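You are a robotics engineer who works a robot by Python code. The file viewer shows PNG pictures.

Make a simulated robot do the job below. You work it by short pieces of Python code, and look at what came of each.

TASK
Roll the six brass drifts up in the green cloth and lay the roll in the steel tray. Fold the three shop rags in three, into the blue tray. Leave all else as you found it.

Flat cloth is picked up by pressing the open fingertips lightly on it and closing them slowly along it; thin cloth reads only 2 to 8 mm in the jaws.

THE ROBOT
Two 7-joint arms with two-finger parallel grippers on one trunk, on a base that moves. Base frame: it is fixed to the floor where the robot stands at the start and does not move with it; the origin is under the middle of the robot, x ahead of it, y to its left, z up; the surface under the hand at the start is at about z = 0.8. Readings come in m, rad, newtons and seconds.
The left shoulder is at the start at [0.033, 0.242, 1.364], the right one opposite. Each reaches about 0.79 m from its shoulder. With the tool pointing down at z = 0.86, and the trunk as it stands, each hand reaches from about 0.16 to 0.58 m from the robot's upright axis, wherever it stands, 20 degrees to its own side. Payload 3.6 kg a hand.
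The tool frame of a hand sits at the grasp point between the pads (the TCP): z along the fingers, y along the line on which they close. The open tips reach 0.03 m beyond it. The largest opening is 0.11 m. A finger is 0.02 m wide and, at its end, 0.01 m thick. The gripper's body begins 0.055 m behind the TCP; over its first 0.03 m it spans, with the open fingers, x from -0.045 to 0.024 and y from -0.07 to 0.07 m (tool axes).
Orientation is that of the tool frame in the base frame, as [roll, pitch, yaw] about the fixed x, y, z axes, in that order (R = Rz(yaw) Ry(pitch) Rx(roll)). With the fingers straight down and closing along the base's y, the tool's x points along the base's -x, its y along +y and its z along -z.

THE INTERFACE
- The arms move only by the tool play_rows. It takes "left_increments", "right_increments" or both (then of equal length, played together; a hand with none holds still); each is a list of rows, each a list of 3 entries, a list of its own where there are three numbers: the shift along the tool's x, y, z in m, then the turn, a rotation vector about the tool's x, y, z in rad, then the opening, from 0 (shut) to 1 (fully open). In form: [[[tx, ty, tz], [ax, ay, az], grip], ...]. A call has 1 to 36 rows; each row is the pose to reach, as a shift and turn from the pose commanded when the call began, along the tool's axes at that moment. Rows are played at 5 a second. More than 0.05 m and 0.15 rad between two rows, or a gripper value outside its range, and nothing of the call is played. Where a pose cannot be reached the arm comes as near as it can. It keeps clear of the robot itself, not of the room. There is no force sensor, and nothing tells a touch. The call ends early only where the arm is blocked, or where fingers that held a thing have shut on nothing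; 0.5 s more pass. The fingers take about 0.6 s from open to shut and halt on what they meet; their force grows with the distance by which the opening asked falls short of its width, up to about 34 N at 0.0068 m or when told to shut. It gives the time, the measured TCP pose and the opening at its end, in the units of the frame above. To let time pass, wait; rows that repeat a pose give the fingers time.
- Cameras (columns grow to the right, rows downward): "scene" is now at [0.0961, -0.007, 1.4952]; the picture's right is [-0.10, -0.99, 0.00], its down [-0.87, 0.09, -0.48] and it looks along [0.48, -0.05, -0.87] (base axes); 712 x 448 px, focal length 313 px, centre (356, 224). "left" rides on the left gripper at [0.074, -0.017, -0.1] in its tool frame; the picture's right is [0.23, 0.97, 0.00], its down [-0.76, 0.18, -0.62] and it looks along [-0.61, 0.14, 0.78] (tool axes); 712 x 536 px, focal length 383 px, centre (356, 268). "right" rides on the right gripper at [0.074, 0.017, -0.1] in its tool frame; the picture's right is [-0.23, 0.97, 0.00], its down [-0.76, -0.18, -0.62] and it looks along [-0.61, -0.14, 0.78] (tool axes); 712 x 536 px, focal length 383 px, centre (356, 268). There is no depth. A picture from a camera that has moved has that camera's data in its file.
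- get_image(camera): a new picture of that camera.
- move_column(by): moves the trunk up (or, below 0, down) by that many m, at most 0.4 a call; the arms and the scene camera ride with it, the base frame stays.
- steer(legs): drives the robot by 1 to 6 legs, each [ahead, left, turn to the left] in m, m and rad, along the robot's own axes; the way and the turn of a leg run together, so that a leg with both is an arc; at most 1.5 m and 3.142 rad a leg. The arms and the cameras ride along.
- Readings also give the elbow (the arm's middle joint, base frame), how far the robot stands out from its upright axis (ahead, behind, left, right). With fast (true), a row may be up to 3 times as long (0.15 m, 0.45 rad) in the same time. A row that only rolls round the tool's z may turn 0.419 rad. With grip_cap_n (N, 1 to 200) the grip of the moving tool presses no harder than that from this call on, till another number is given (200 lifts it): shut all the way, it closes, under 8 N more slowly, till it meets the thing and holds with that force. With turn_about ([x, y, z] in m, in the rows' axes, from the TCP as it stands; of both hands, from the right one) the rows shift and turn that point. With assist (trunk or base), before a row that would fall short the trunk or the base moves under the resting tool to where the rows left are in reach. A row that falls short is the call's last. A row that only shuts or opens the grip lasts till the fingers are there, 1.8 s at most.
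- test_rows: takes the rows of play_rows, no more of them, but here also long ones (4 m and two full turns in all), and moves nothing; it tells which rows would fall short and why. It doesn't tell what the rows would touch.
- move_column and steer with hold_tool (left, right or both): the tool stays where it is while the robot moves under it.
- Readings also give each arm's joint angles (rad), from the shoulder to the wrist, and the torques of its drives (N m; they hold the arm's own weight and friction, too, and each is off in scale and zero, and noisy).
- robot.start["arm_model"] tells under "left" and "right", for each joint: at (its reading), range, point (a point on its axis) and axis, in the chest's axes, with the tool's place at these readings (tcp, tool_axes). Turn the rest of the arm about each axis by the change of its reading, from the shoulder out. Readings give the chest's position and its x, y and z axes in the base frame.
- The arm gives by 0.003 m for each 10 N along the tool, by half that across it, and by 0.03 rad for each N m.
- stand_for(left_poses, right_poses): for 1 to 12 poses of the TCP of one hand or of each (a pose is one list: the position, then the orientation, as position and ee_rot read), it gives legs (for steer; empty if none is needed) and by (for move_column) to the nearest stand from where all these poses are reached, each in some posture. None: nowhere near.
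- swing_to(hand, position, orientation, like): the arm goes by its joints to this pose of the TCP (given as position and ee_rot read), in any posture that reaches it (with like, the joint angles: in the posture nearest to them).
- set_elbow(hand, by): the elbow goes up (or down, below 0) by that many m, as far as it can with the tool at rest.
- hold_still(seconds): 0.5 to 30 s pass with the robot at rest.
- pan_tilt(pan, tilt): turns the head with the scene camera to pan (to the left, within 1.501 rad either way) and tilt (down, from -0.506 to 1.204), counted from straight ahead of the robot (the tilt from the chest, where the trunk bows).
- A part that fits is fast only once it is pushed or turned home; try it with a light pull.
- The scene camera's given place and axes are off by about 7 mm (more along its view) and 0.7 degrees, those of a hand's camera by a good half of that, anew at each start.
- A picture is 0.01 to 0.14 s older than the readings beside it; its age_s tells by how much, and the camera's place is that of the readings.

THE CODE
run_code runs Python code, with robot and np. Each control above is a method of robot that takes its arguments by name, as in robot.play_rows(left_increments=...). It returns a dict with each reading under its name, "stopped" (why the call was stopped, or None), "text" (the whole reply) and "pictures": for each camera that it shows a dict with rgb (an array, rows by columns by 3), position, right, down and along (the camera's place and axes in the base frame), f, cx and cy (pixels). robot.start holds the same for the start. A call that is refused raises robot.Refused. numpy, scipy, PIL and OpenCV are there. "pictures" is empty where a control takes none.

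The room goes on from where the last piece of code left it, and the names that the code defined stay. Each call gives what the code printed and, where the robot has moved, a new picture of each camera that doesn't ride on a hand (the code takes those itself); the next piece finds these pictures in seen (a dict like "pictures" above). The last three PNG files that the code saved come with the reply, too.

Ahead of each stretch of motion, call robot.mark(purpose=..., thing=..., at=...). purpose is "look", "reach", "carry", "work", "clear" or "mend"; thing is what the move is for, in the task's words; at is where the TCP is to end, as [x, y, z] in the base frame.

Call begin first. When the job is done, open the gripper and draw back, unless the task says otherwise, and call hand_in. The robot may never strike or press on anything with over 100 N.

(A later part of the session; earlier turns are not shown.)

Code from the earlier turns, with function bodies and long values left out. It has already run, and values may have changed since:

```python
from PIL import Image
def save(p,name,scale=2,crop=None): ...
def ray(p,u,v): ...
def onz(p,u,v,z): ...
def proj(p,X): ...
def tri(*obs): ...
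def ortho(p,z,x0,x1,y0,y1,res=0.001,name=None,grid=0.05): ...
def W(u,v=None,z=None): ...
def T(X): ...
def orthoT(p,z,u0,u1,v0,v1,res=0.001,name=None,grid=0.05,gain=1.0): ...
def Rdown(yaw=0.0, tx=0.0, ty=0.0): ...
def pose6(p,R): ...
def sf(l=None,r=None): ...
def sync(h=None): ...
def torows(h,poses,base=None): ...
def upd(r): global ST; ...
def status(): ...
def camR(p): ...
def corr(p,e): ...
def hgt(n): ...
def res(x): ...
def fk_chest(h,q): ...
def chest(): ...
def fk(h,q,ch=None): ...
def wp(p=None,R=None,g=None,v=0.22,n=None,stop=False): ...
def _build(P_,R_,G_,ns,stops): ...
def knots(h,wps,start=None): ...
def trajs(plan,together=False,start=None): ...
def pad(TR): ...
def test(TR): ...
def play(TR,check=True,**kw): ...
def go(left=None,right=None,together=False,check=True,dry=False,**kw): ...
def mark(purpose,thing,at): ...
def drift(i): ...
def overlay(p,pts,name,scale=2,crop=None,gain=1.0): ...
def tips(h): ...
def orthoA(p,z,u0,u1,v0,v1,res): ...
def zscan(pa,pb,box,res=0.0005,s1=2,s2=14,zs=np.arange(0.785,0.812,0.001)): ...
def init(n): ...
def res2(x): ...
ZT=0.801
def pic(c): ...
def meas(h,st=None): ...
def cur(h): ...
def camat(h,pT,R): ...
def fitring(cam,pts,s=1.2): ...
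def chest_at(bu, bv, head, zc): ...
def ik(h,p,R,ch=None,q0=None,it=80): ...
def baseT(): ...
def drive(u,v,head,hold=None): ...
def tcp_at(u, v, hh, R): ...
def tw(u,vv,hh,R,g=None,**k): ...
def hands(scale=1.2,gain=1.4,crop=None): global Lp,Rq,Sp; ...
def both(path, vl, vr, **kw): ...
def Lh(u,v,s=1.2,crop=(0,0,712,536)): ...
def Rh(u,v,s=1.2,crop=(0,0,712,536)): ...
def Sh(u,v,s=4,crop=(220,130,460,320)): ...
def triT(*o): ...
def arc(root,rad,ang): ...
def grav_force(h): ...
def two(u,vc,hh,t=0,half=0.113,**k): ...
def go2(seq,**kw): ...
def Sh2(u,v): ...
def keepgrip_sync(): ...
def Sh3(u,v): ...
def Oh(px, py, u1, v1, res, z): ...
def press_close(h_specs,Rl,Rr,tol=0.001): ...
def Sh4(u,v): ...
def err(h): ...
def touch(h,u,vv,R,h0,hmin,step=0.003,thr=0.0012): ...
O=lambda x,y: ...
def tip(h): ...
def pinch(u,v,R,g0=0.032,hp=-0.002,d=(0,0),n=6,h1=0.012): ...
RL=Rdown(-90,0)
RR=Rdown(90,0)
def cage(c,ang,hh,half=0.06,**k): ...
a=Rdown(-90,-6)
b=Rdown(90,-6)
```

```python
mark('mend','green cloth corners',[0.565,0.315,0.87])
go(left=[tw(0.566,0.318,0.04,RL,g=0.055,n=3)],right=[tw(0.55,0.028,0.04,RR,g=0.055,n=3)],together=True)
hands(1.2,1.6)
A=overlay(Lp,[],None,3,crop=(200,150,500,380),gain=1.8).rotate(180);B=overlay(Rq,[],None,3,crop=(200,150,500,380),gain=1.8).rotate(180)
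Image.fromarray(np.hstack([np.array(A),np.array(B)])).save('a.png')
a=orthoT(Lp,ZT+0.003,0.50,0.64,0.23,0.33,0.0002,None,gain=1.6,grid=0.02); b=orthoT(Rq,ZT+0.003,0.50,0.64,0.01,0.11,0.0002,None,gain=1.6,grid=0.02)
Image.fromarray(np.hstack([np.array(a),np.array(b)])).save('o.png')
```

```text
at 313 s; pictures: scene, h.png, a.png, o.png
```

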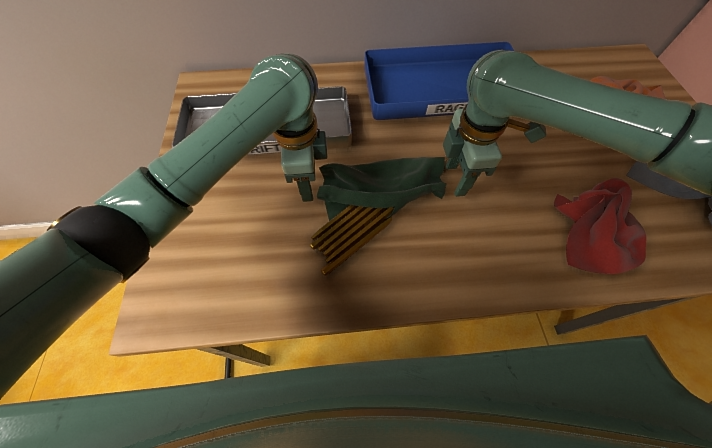

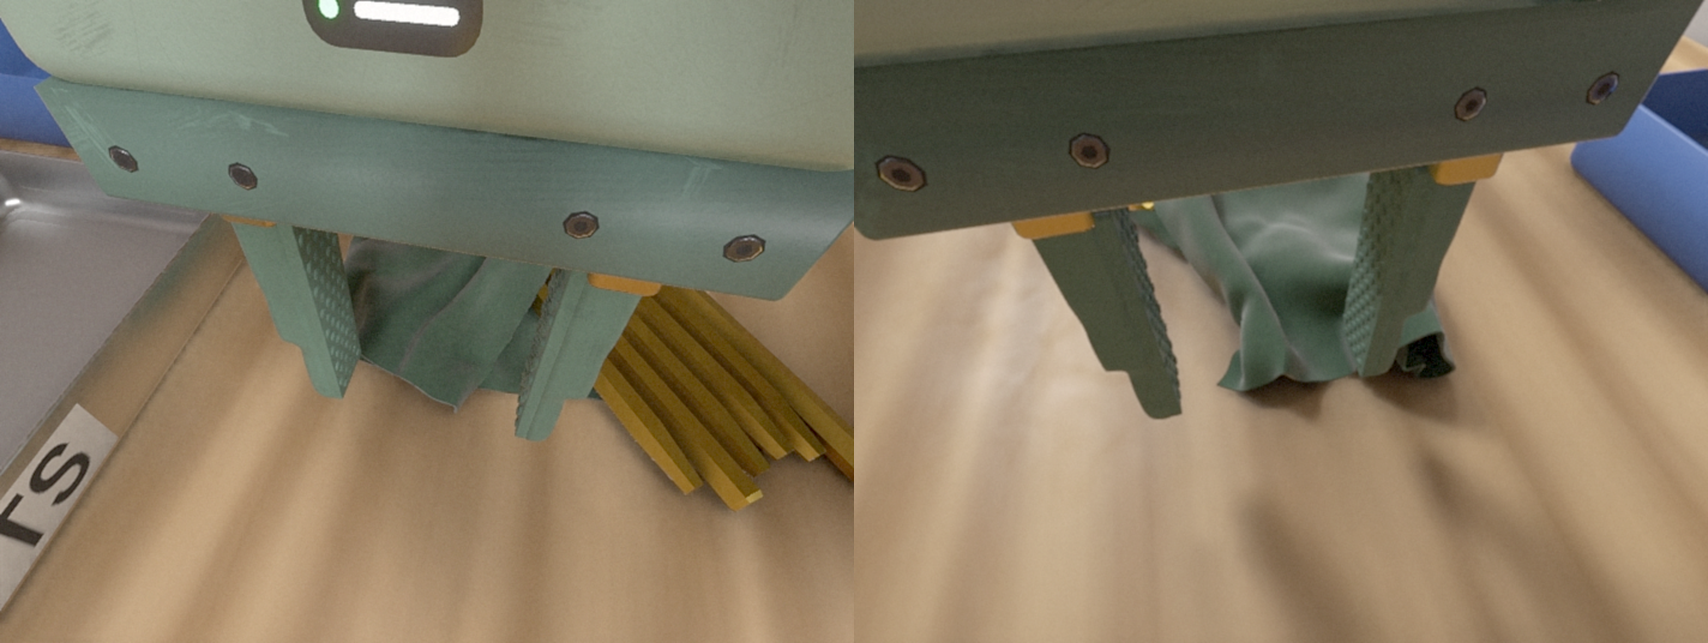

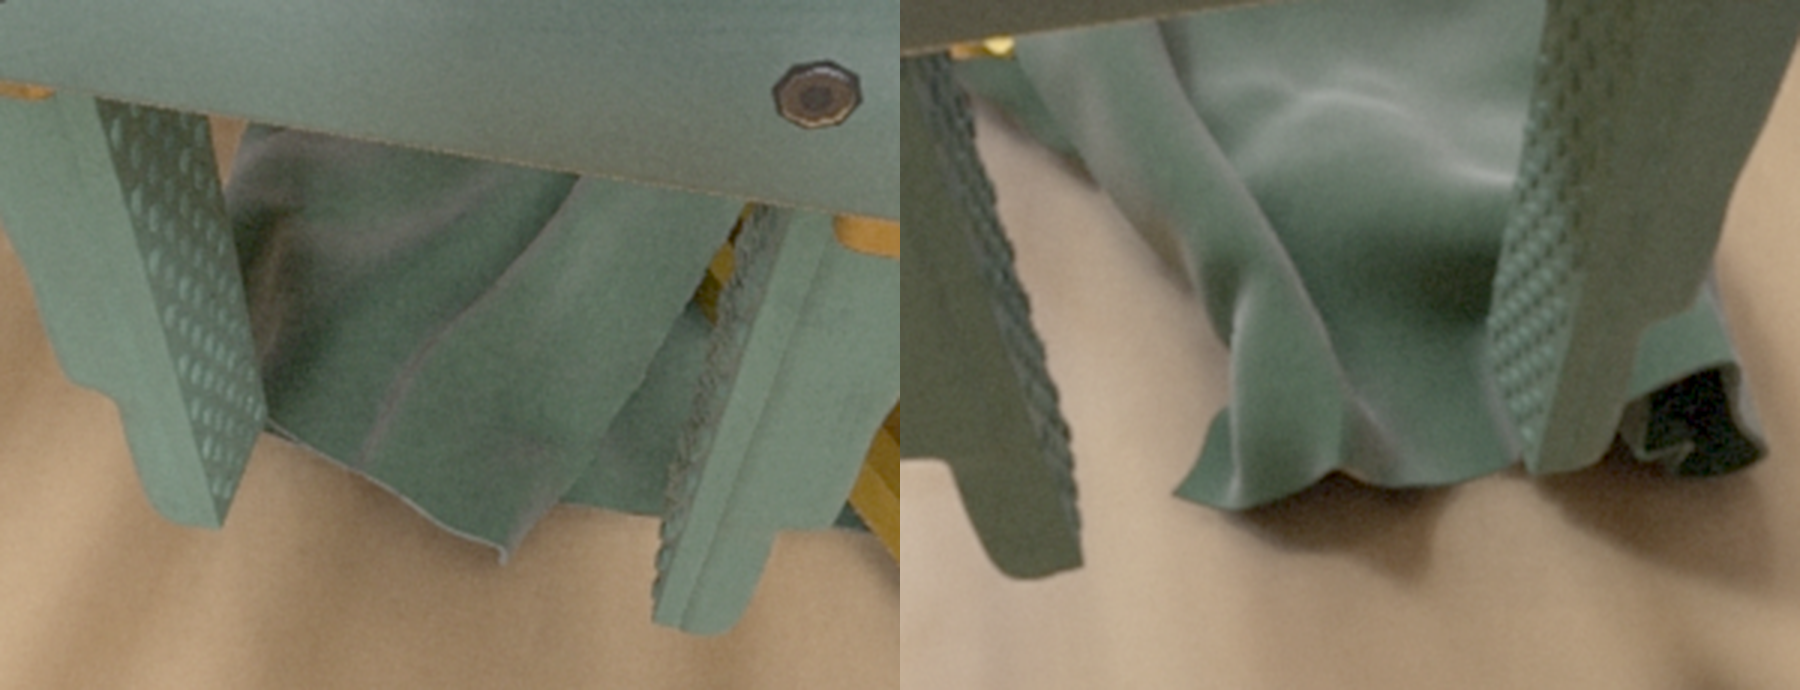

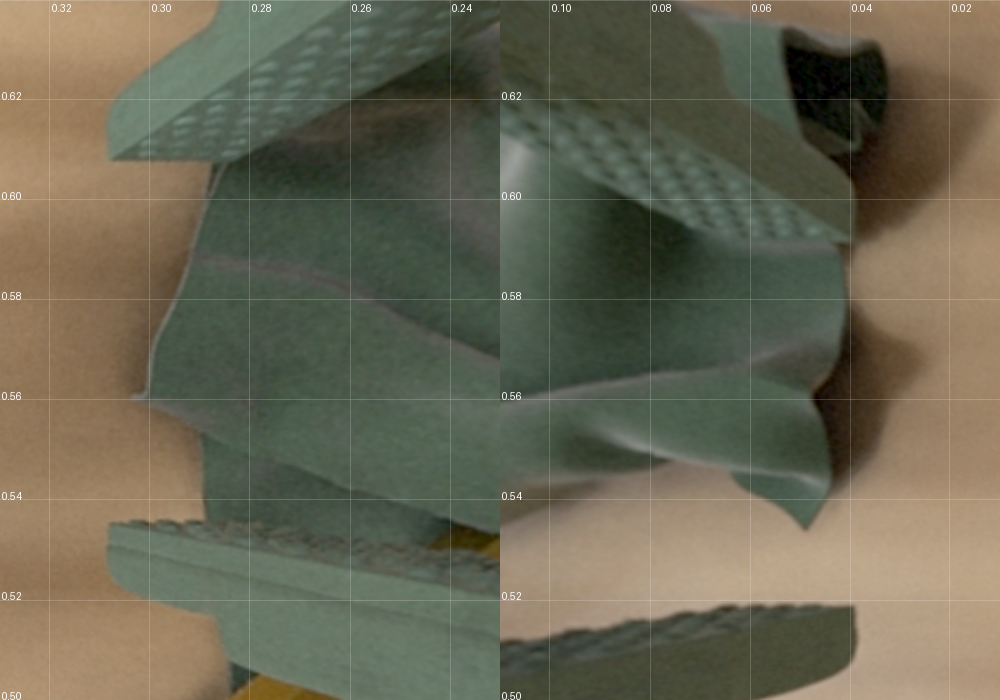

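```python
mark('mend','green cloth corners',[0.57,0.30,0.83])
L=[tw(0.571,0.3005,0.016,RL,g=0.028,n=2),tw(0.571,0.3005,-0.0015,RL,n=3,stop=True),tw(0.571,0.3005,-0.0015,RL,n=1),tw(0.571,0.3005,-0.0015,RL,g=0.004,n=5),tw(0.571,0.3005,-0.001,RL,g=0,n=2,stop=True),
   tw(0.573,0.300,0.03,RL,n=2),tw(0.585,0.297,0.11,Rdown(-90,-12),n=5)]
Rr=[tw(0.551,0.051,0.022,RR,g=0.036,n=2),tw(0.551,0.051,-0.001,RR,n=3,stop=True),tw(0.551,0.051,-0.001,RR,n=1),tw(0.553,0.051,-0.001,RR,g=0.004,n=5),tw(0.553,0.051,-0.0005,RR,g=0,n=2,stop=True),
   tw(0.558,0.049,0.03,RR,n=2),tw(0.585,0.044,0.11,Rdown(90,-12),n=5)]
go(left=L,right=Rr,together=True)
status()
hands(1.2,1.6)
overlay(Sp,[],'b.png',5,crop=(265,105,490,295),gain=1.8)
```

```text
left T [0.5795 0.2967 0.9414] open 0.002 err [ 0.7 -0.3  0.1] ang 0.003 q [1.049, 0.133, -0.967, 1.569, 1.564, -2.374, 0.335]
right T [0.5798 0.0437 0.9409] open 0.0027 err [ 1.1 -0.3 -0.4] ang 0.004 q [1.269, 0.813, -1.276, 1.815, 1.681, -1.812, -0.045]
base T [0.065 0.27 ] head 0.1 chest [0.113 0.27  1.213] t 318.8
at 319 s; pictures: scene, h.png, b.png
```

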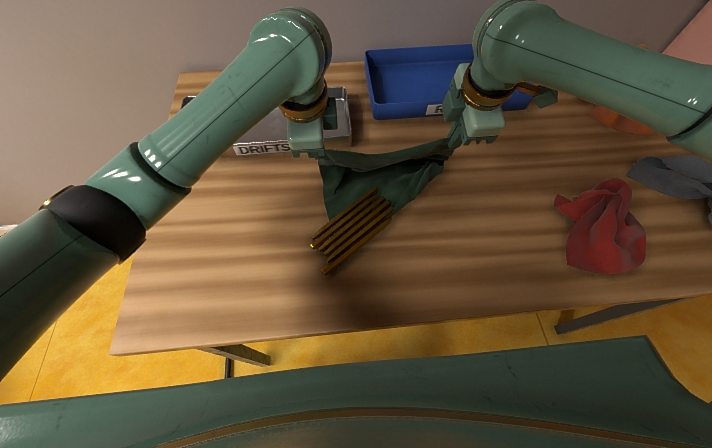

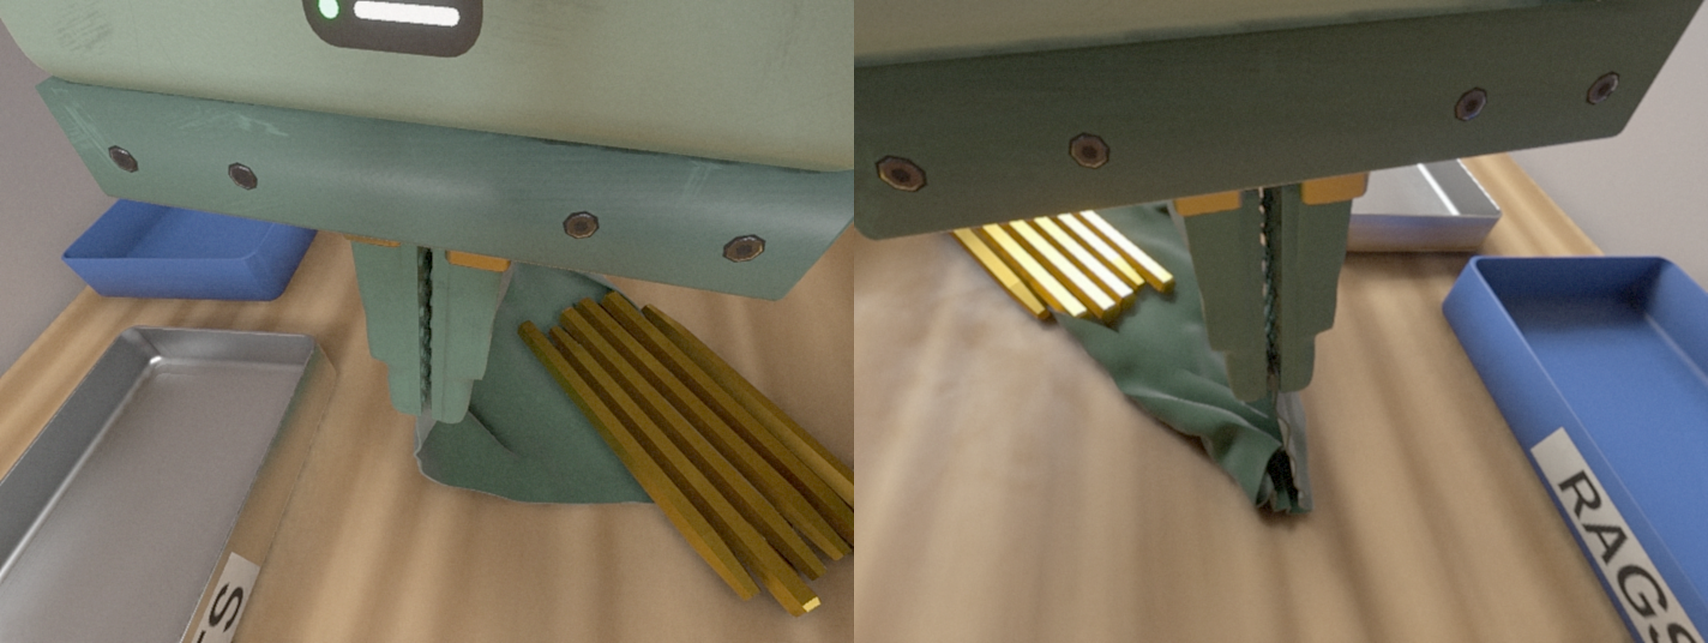

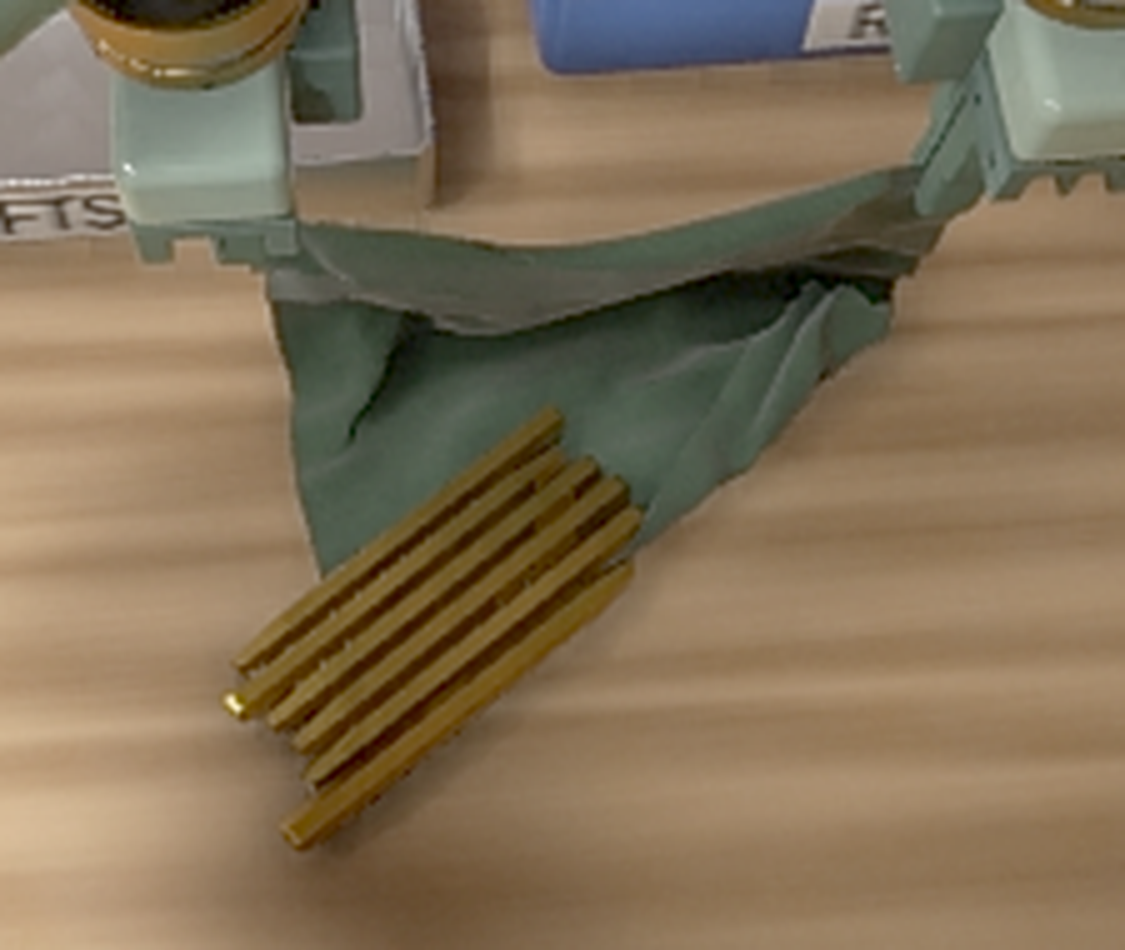

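```python
mark('mend','green cloth',[0.57,0.295,1.16])
go(left=[tw(0.58,0.295,0.20,Rdown(-90,-25),v=0.15),tw(0.575,0.292,0.335,Rdown(-90,-40),v=0.09)],right=[tw(0.58,0.042,0.20,Rdown(90,-25),v=0.15),tw(0.575,0.039,0.335,Rdown(90,-40),v=0.09)],together=True)
status()
hands(1.2,1.6)
overlay(Sp,[],'b.png',4,crop=(235,35,520,295),gain=1.8)
```

```text
left T [0.5573 0.2916 1.1597] open 0.002 err [ 1.6 -0.4 -0.2] ang 0.007 q [1.663, 0.265, -1.213, 1.957, 1.885, -2.449, 0.824]
right T [0.5565 0.039  1.1599] open 0.0027 err [ 0.8 -0.  -0.1] ang 0.002 q [1.625, 0.988, -1.134, 2.241, 1.775, -2.004, 0.241]
base T [0.065 0.27 ] head 0.1 chest [0.113 0.27  1.213] t 321.9
at 324 s; pictures: scene, h.png, b.png
```

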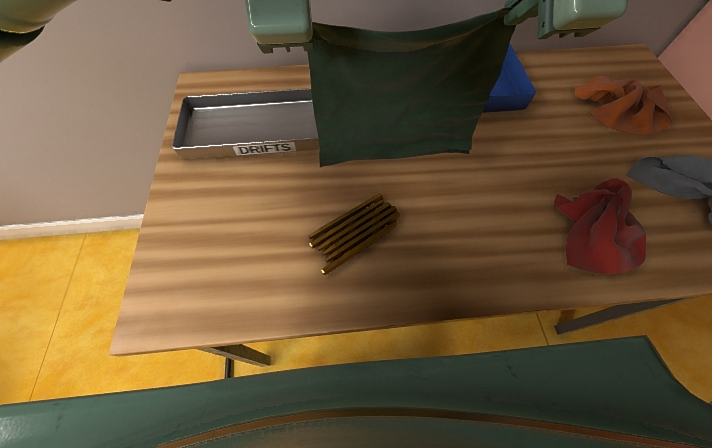

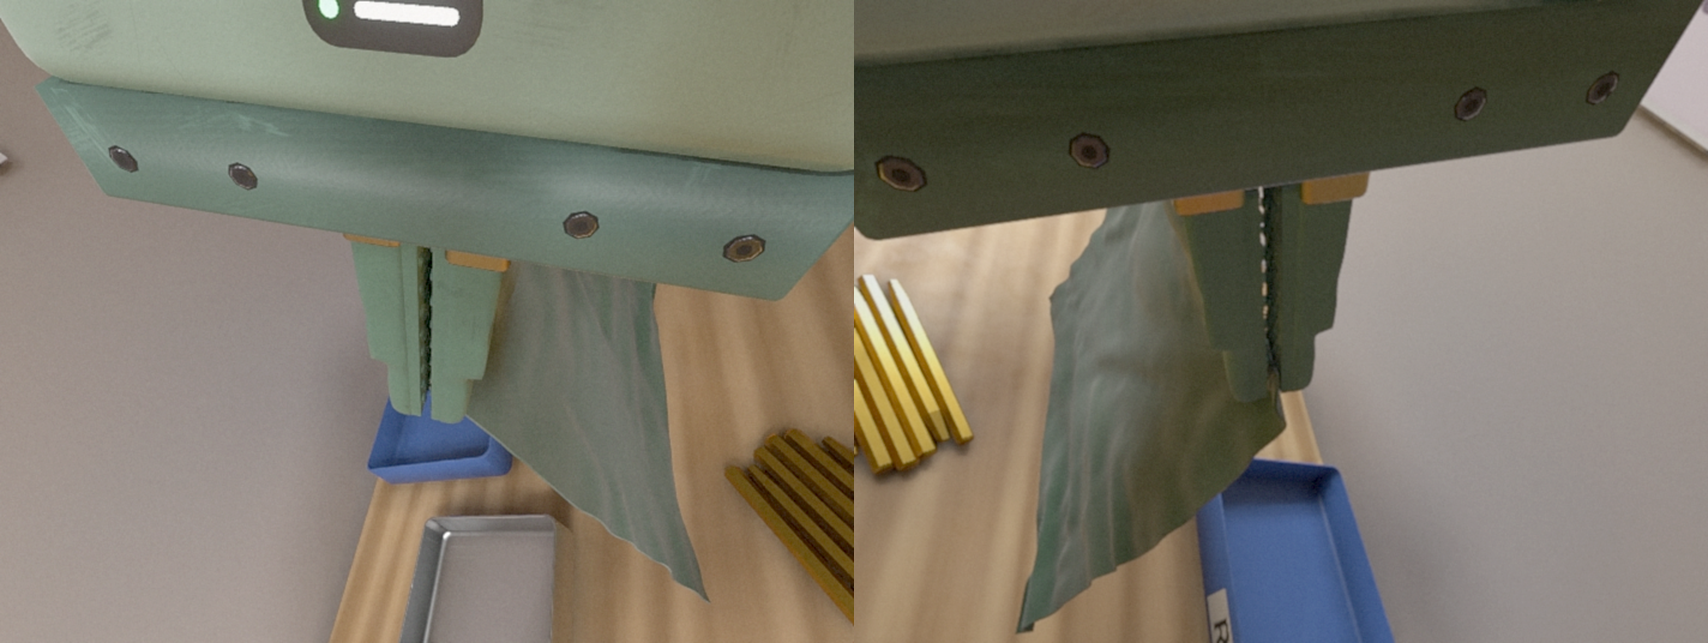

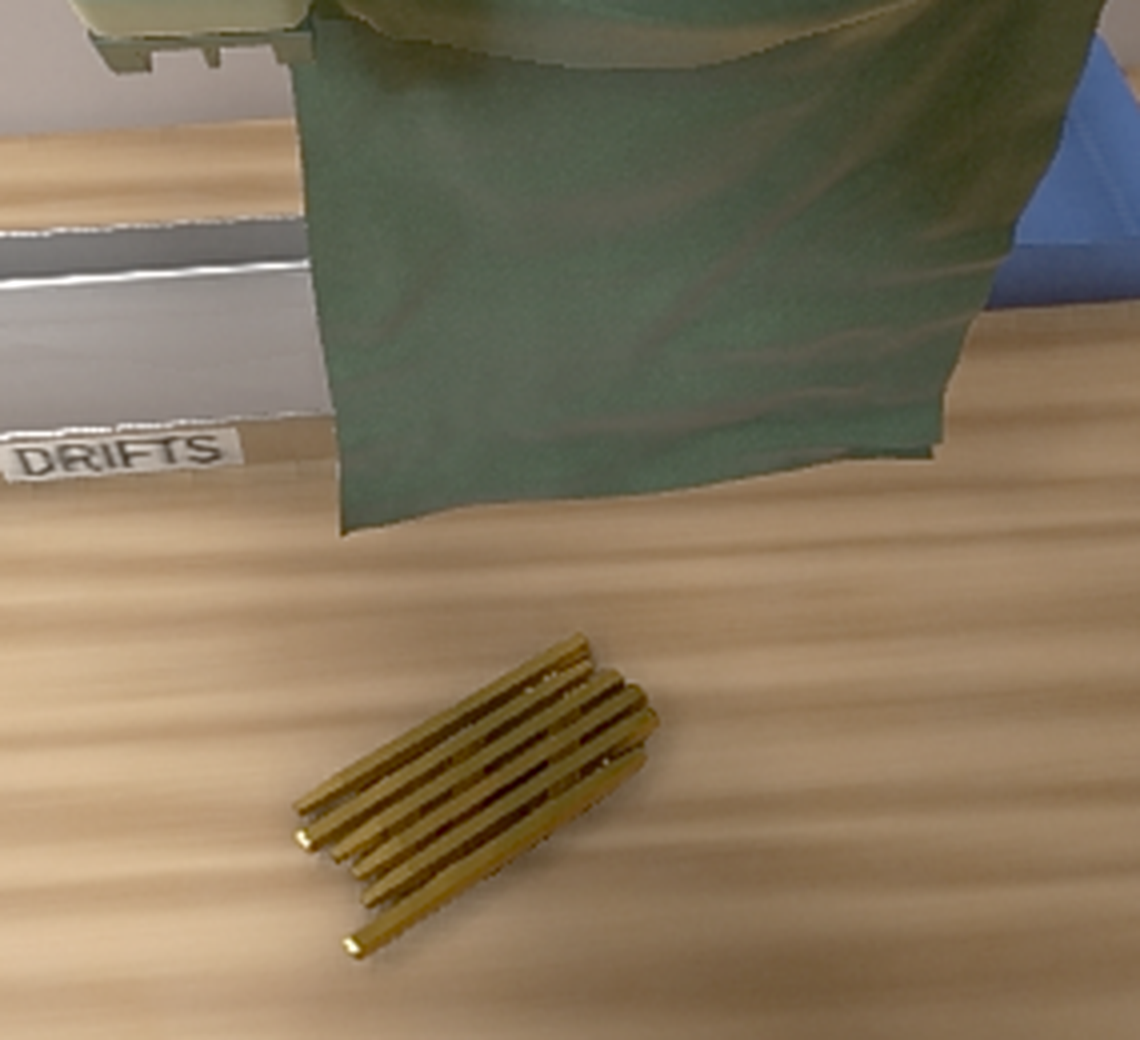

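```python
c=(235,35,520,295)
A,_=triT(Lh(709,601),Sh(343,535,4,c));B,_=triT(Rh(1018,631),Sh(935,455,4,c));print(A,B,np.linalg.norm(A-B))
mark('mend','green cloth',[0.575,0.16,1.16])
r=drive(0.065,0.135,0); print(r['stopped'],baseT(),tip('left'),tip('right'))
mark('mend','green cloth',[0.35,0.128,0.84])
def pair(u,hh,t,vc=0.0,half=0.129,**k): return tw(u,vc+half,hh,Rdown(-90,t),**k),tw(u,vc-half,hh,Rdown(90,t),**k)
seq=[pair(0.64,0.335,-40,0.01,0.128),pair(0.685,0.305,-40,v=0.15),pair(0.62,0.24,-33,v=0.2),pair(0.48,0.115,-17,v=0.2),pair(0.385,0.035,-5,v=0.18),pair(0.348,0.010,0,v=0.1)]
go2(seq)
status()
hands(1.2,1.6)
orthoT(Sp,ZT+0.003,0.30,0.72,-0.2,0.36,0.0005,'o.png',gain=1.8)
```

```text
[0.5638 0.2886 0.0893] [0.5766 0.0158 0.1023] 0.27340936340952193
None (np.float64(0.06852454805279157), np.float64(0.13070453823093006), np.float64(0.38208302802297395)) [0.57558582 0.15470181 0.33435762] [ 0.57453329 -0.09833124  0.33419877]
left T [0.3473 0.1303 0.842 ] open 0.002 err [-0.7  1.3  0. ] ang 0.002 q [0.922, 0.23, -1.496, 2.018, 1.621, -2.215, 0.895]
right T [ 0.3469 -0.1279  0.8423] open 0.0027 err [-1.1  1.1  0.3] ang 0.002 q [0.871, 1.197, -1.428, 2.372, 1.388, -1.62, 0.141]
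base T [0.069 0.131] head 0.4 chest [0.113 0.135 1.213] t 330.2
at 330 s; pictures: scene, h.png, o.png
```

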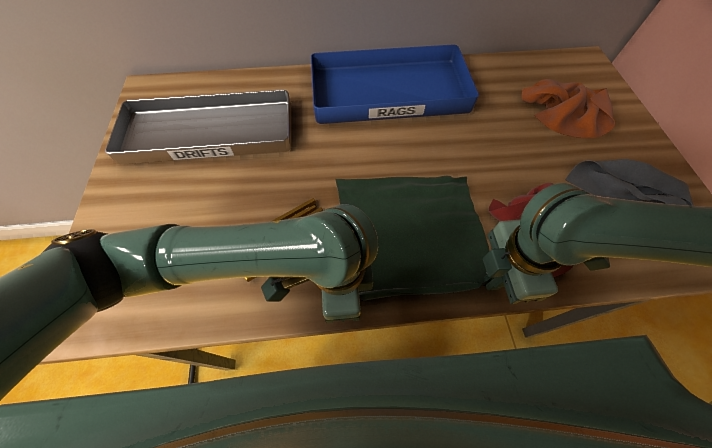

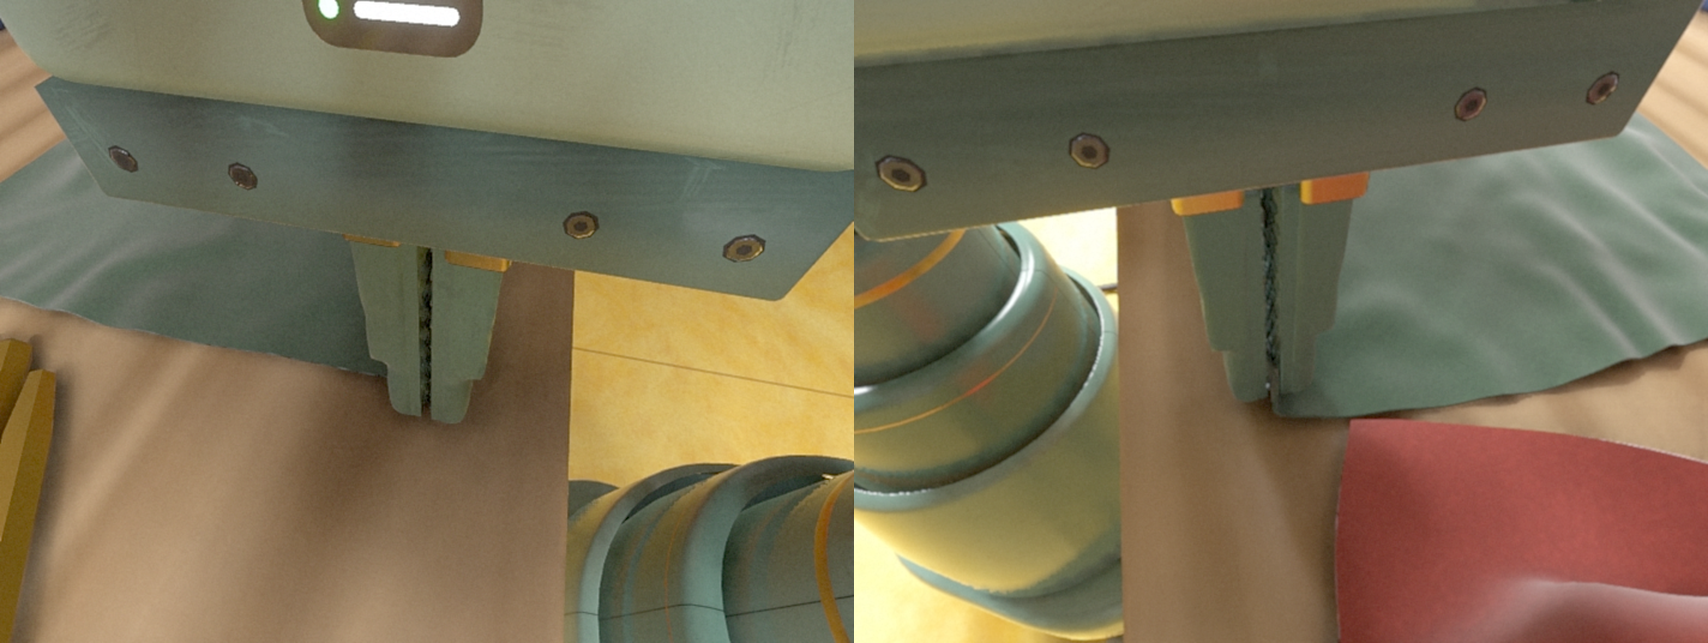

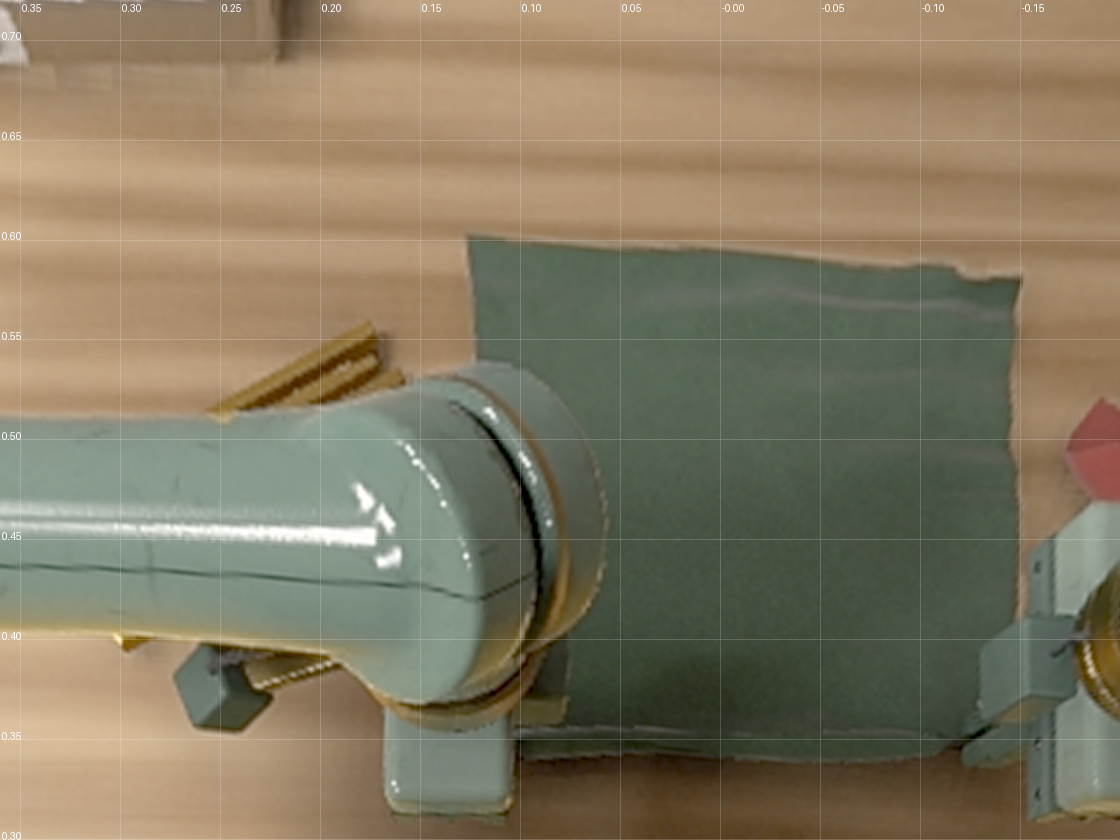

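```python
mark('clear','green cloth',[0.42,0.33,0.92])
go(left=[tw(0.345,0.129,0.005,RL,g=0.02,n=2),tw(0.325,0.129,0.005,RL,g=0.026,n=2),tw(0.33,0.14,0.04,RL,n=2),tw(0.41,0.34,0.09,Rdown(-70,0),g=0.08,v=0.25)],
   right=[tw(0.345,-0.129,0.005,RR,g=0.02,n=2),tw(0.325,-0.129,0.005,RR,g=0.026,n=2),tw(0.345,-0.125,0.04,RR,n=2),tw(0.47,-0.10,0.10,Rdown(105,0),g=0.08,v=0.25)],together=True)
hands(1.2,1.6)
orthoT(Sp,ZT+0.004,0.30,0.66,-0.2,0.36,0.0004,'o.png',gain=1.8)
```

```text
at 333 s; pictures: scene, h.png, o.png
```

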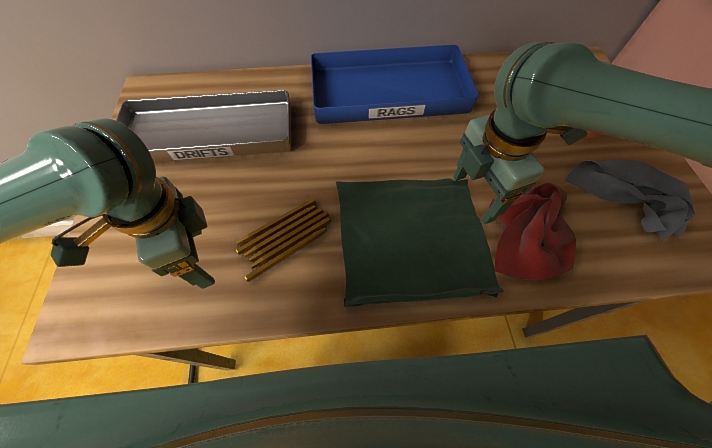

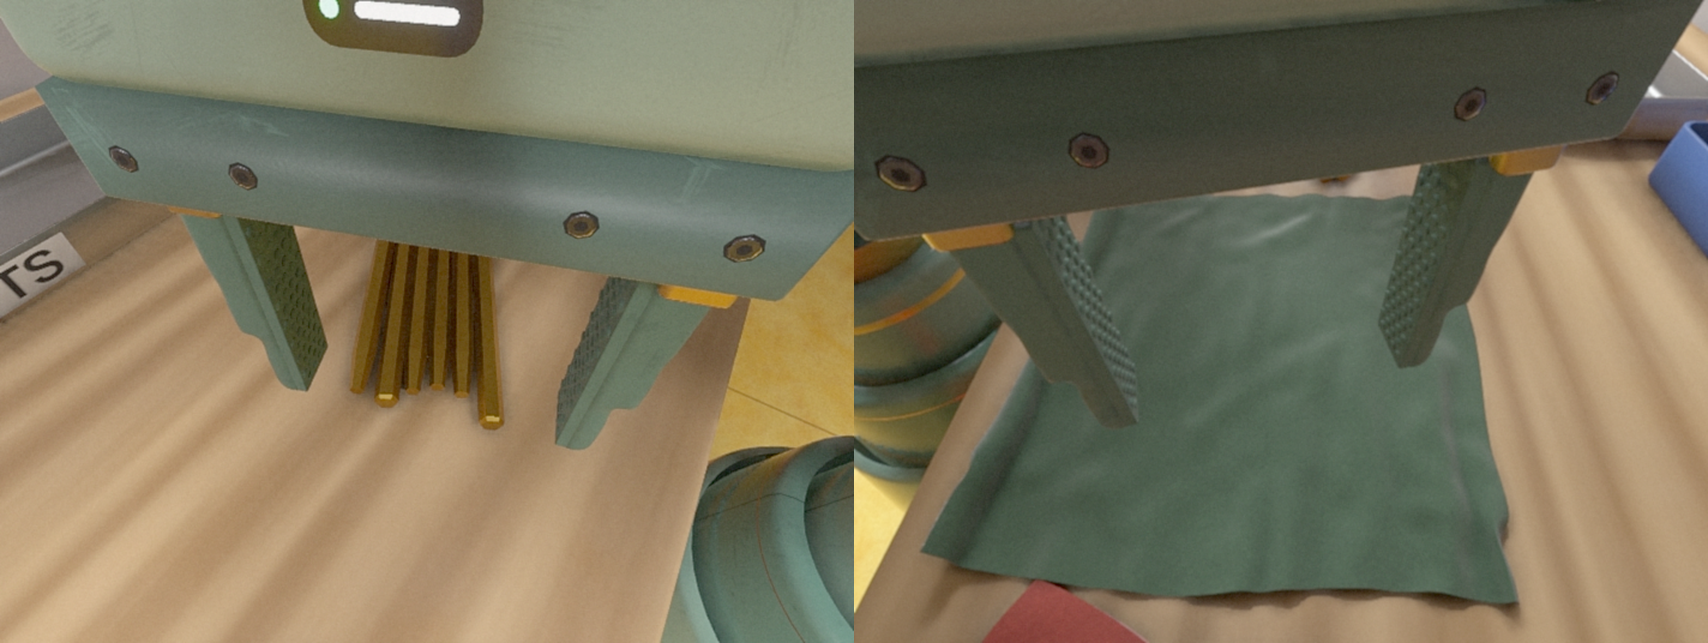

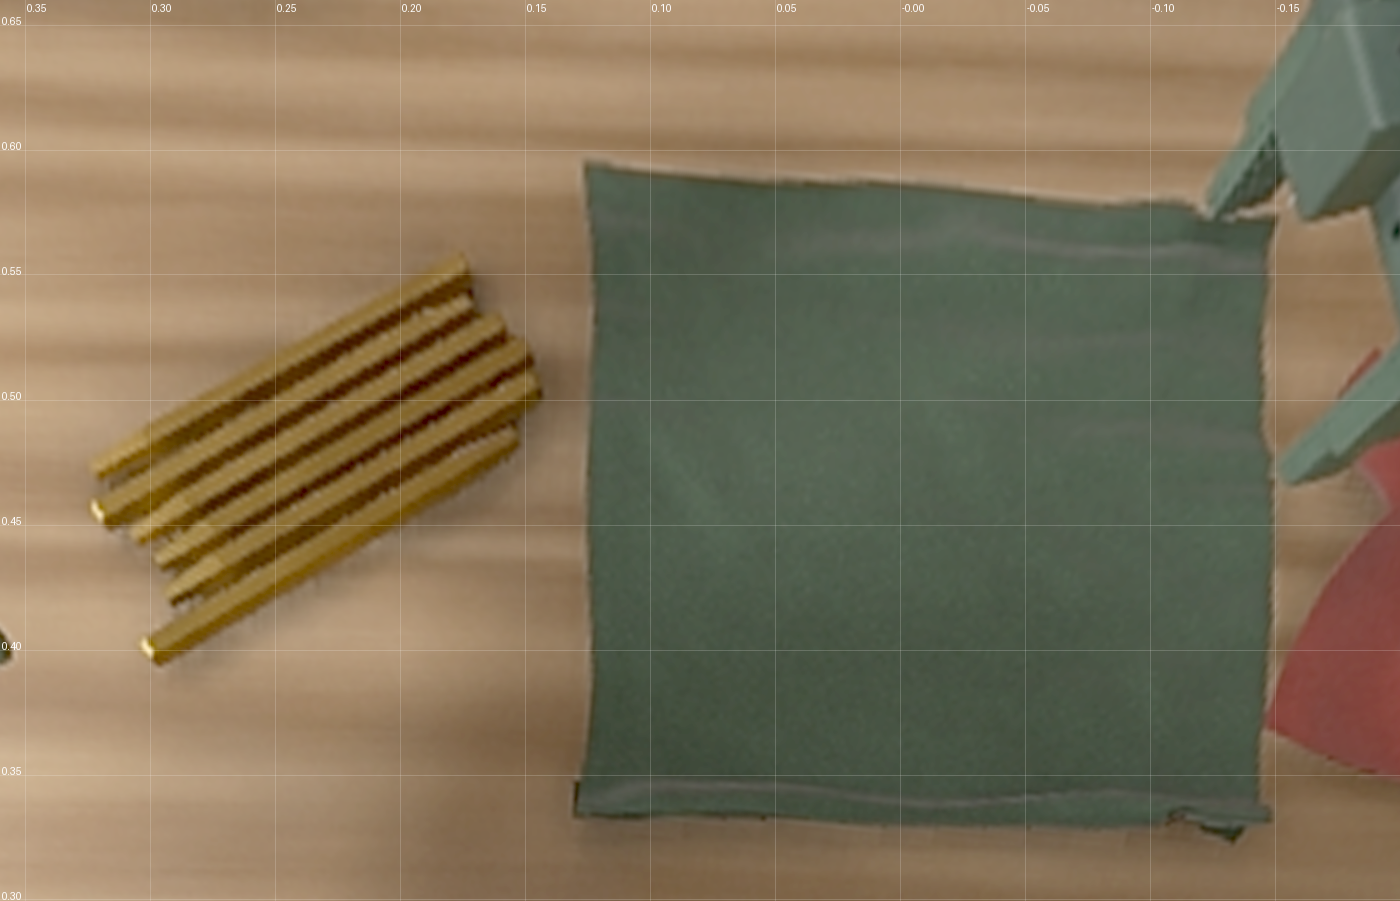

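```python
orthoT(Lp,ZT+0.007,0.38,0.50,0.24,0.36,0.0002,'o.png',gain=1.6,grid=0.02)
av=np.array([0.5,-0.866]);nv=np.array([0.866,0.5])
for px in [(357,390),(387,401),(413,391),(437,386),(461,394),(490,423)]:
    o=Lh(*px); X=T(onz(o[0],o[1],o[2],ZT+0.007)); print(X[:2].round(4),round(X[:2]@av,4),round(X[:2]@nv,4))
```

```text
[0.4707 0.3221] -0.0435 0.5687
[0.4532 0.3186] -0.0493 0.5517
[0.445 0.306] -0.0424 0.5384
[0.4359 0.2962] -0.0386 0.5256
[0.4224 0.2933] -0.0428 0.5125
[0.4013 0.2998] -0.059 0.4974
at 333 s; pictures: o.png
```

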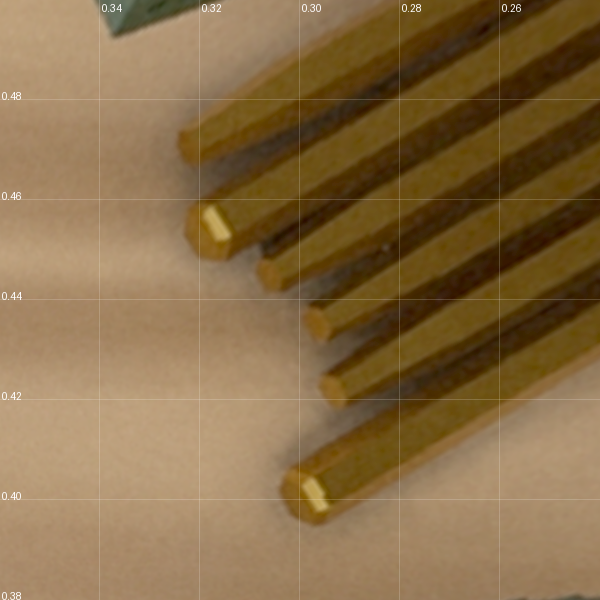

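```python
def an(a,n): return a*av+n*nv
a30=Rdown(-60,0);b30=Rdown(120,0)
mark('mend','brass drifts',[0.428,0.308,0.835])
p0=an(-0.079,0.5245);p1=an(-0.0525,0.5245);p2=an(-0.055,0.527)
cc=an(0.0435,0.533)
L=[tw(*p0,0.03,a30,g=0.045,n=3),tw(*p0,0.003,a30,n=3,stop=True),tw(*p1,0.003,a30,n=4,stop=True),tw(*p2,0.03,a30,g=0.07,n=2),cage(cc,30,0.035,0.058,g=0.106,n=2)[0]]
pr=an(0.16,0.533)
Rr=[tw(0.50,-0.02,0.10,b30,g=0.09,n=3),tw(0.52,0.05,0.09,b30,g=0.106,n=3),tw(*pr,0.07,b30,n=4),tw(*an(0.125,0.533),0.05,b30,n=2),cage(cc,30,0.035,0.058,n=2)[1]]
s=[cage(cc,30,0.0025,0.058,n=4,stop=True),cage(cc,30,0.0025,0.058,g=0.086,n=2),cage(cc,30,0.0025,0.058,g=0.072,n=4),cage(cc,30,0.0025,0.058,g=0.055,n=3,stop=True)]
go(left=L+[x[0] for x in s],right=Rr+[x[1] for x in s],together=True,grip_cap_n=22)
status()
hands(1.2,1.6)
```

```text
left T [0.4546 0.2805 0.834 ] open 0.071 err [ 0.3  1.4 -0.5] ang 0.006 q [0.881, 0.641, -1.211, 1.963, 1.593, -2.007, 0.798]
right T [0.5125 0.18   0.8339] open 0.071 err [ 0.1  1.4 -0.6] ang 0.006 q [1.168, 0.042, -1.471, 1.323, 1.621, -1.833, -0.244]
base T [0.069 0.131] head 0.4 chest [0.113 0.135 1.213] t 354.4
at 356 s; pictures: scene, h.png
```

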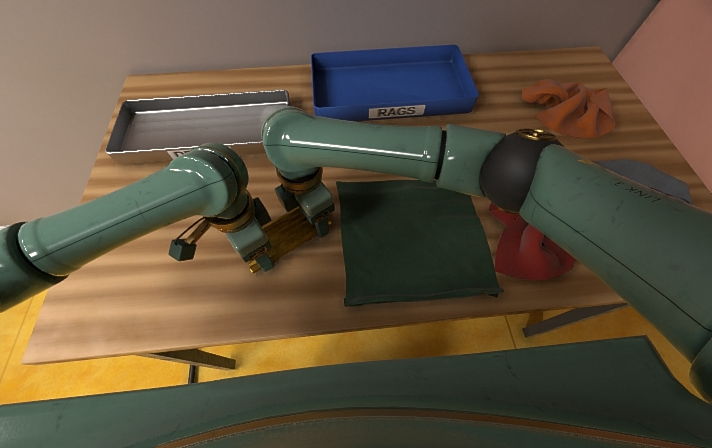

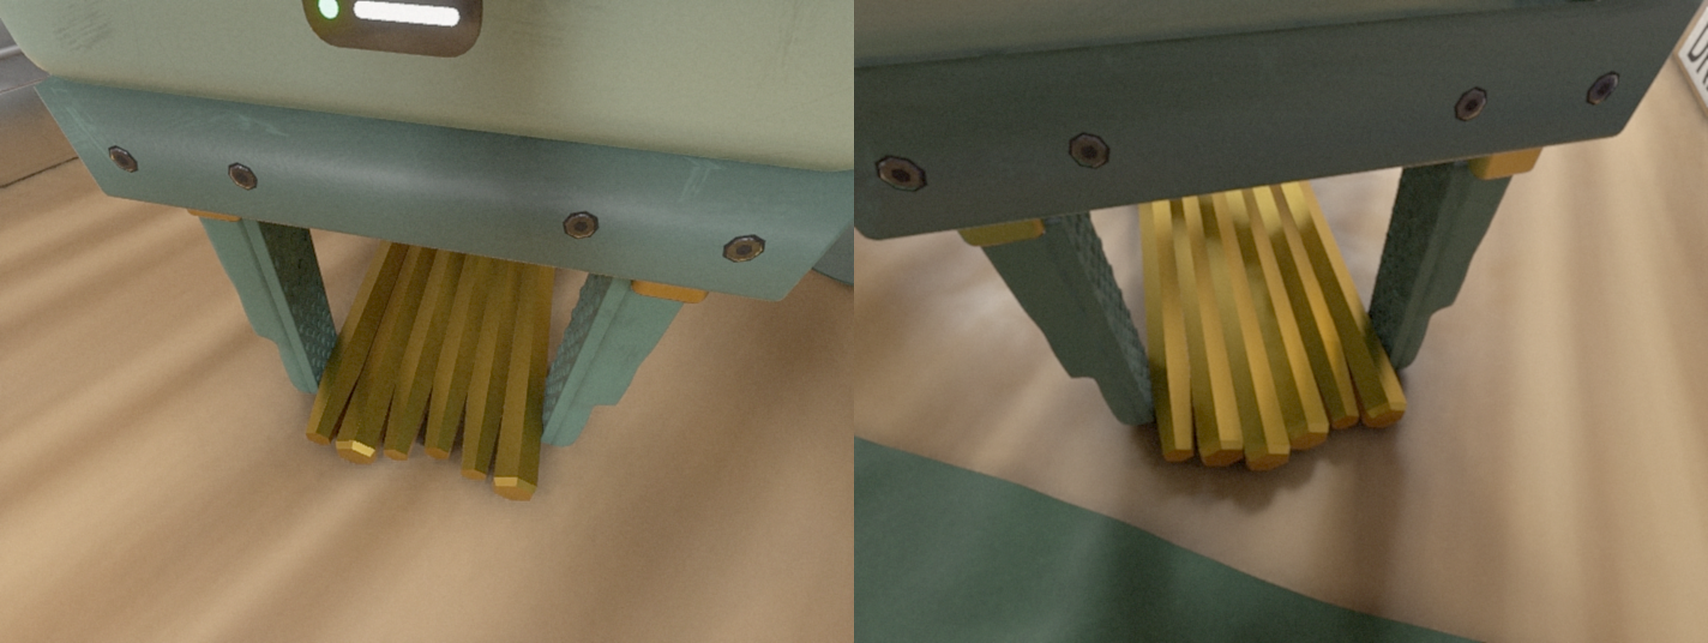

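```python
mark('carry','brass drifts',[0.455,0.28,0.843])
go2([cage(cc,30,0.0025,0.058,g=0.04,n=1),cage(cc,30,0.011,0.058,n=4)],grip_cap_n=200)
status()
hands(1.2,1.6)
```

```text
left T [0.4544 0.2806 0.8412] open 0.0702 err [ 0.1  1.6 -1.8] ang 0.008 q [0.897, 0.646, -1.215, 1.979, 1.618, -2.025, 0.824]
right T [0.5126 0.1801 0.8407] open 0.0702 err [ 0.3  1.5 -2.3] ang 0.009 q [1.18, 0.047, -1.468, 1.339, 1.642, -1.848, -0.232]
base T [0.069 0.131] head 0.4 chest [0.113 0.136 1.213] t 363.0
at 365 s; pictures: scene, h.png
```

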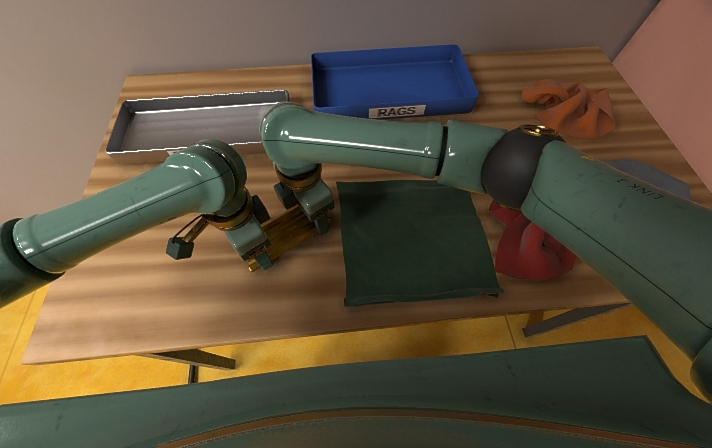

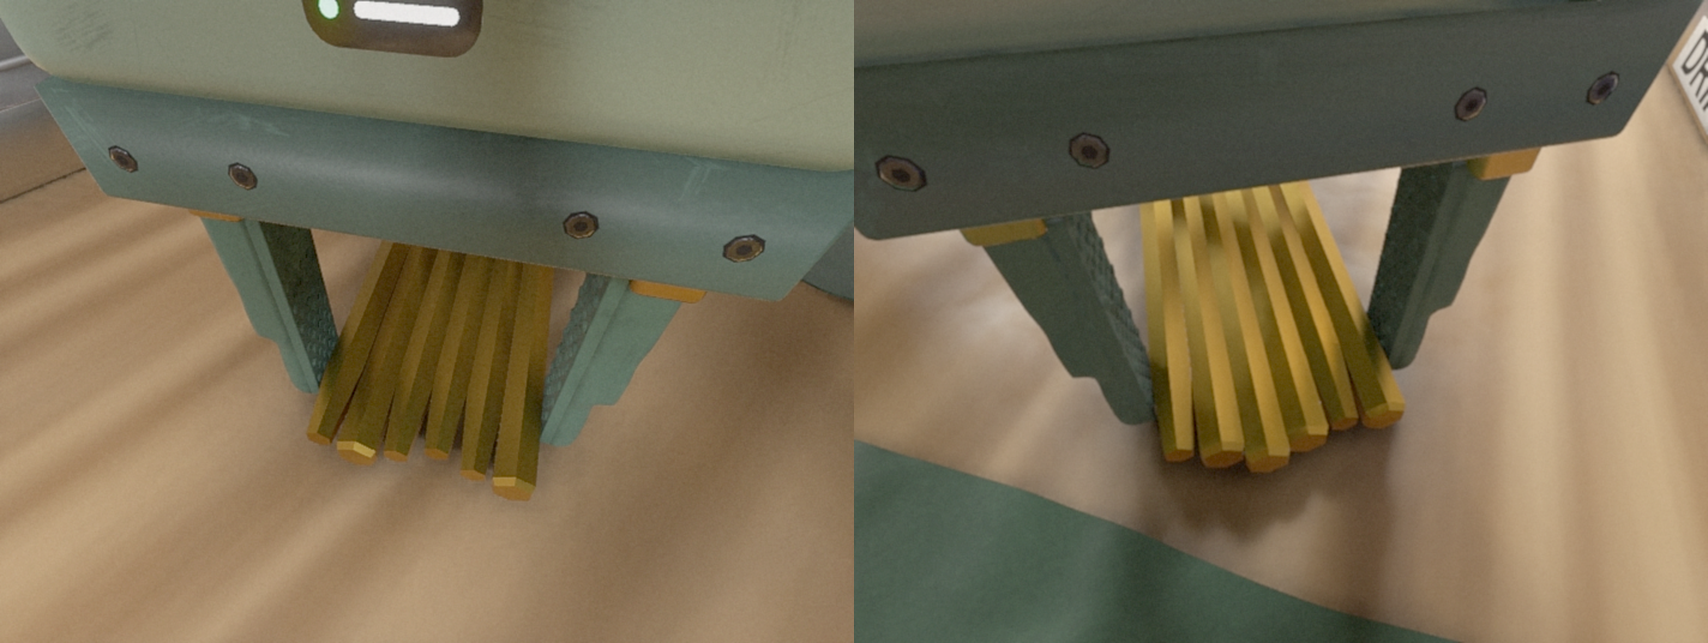

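```python
c1=np.array([0.421,0.001])
mark('carry','brass drifts',[0.421,0.059,0.836])
seq=[]
for f,hh in [(0.15,0.018),(0.4,0.02),(0.65,0.02),(0.87,0.018),(1,0.013)]:
    seq.append(cage(cc+(c1-cc)*f,30-31.5*min(1,f*1.05),hh,0.058,v=0.13))
seq+=[cage(c1,-1.5,0.0055,0.058,n=3,stop=True)]
go2(seq)
status()
hands(1.2,1.6)
a=orthoT(Lp,ZT+0.005,0.29,0.62,0.0,0.17,0.0004,None,gain=1.6); b=orthoT(Rq,ZT+0.005,0.29,0.62,-0.18,-0.01,0.0004,None,gain=1.6); c=orthoT(Sp,ZT+0.005,0.29,0.62,-0.18,0.17,0.0004,None,gain=1.8)
Image.fromarray(np.hstack([np.array(a),np.array(b),np.array(c)])).save('o.png')
```

```text
left T [0.4221 0.0597 0.8418] open 0.0402 err [-0.4  0.7  4.3] ang 0.006 q [0.974, -0.007, -1.388, 1.588, 1.58, -2.133, 0.606]
right T [ 0.4206 -0.0554  0.8441] open 0.0406 err [1.1 1.6 6.6] ang 0.006 q [1.056, 0.864, -1.466, 2.128, 1.567, -1.77, 0.278]
base T [0.069 0.131] head 0.4 chest [0.112 0.136 1.213] t 368.9
at 369 s; pictures: scene, h.png, o.png
```

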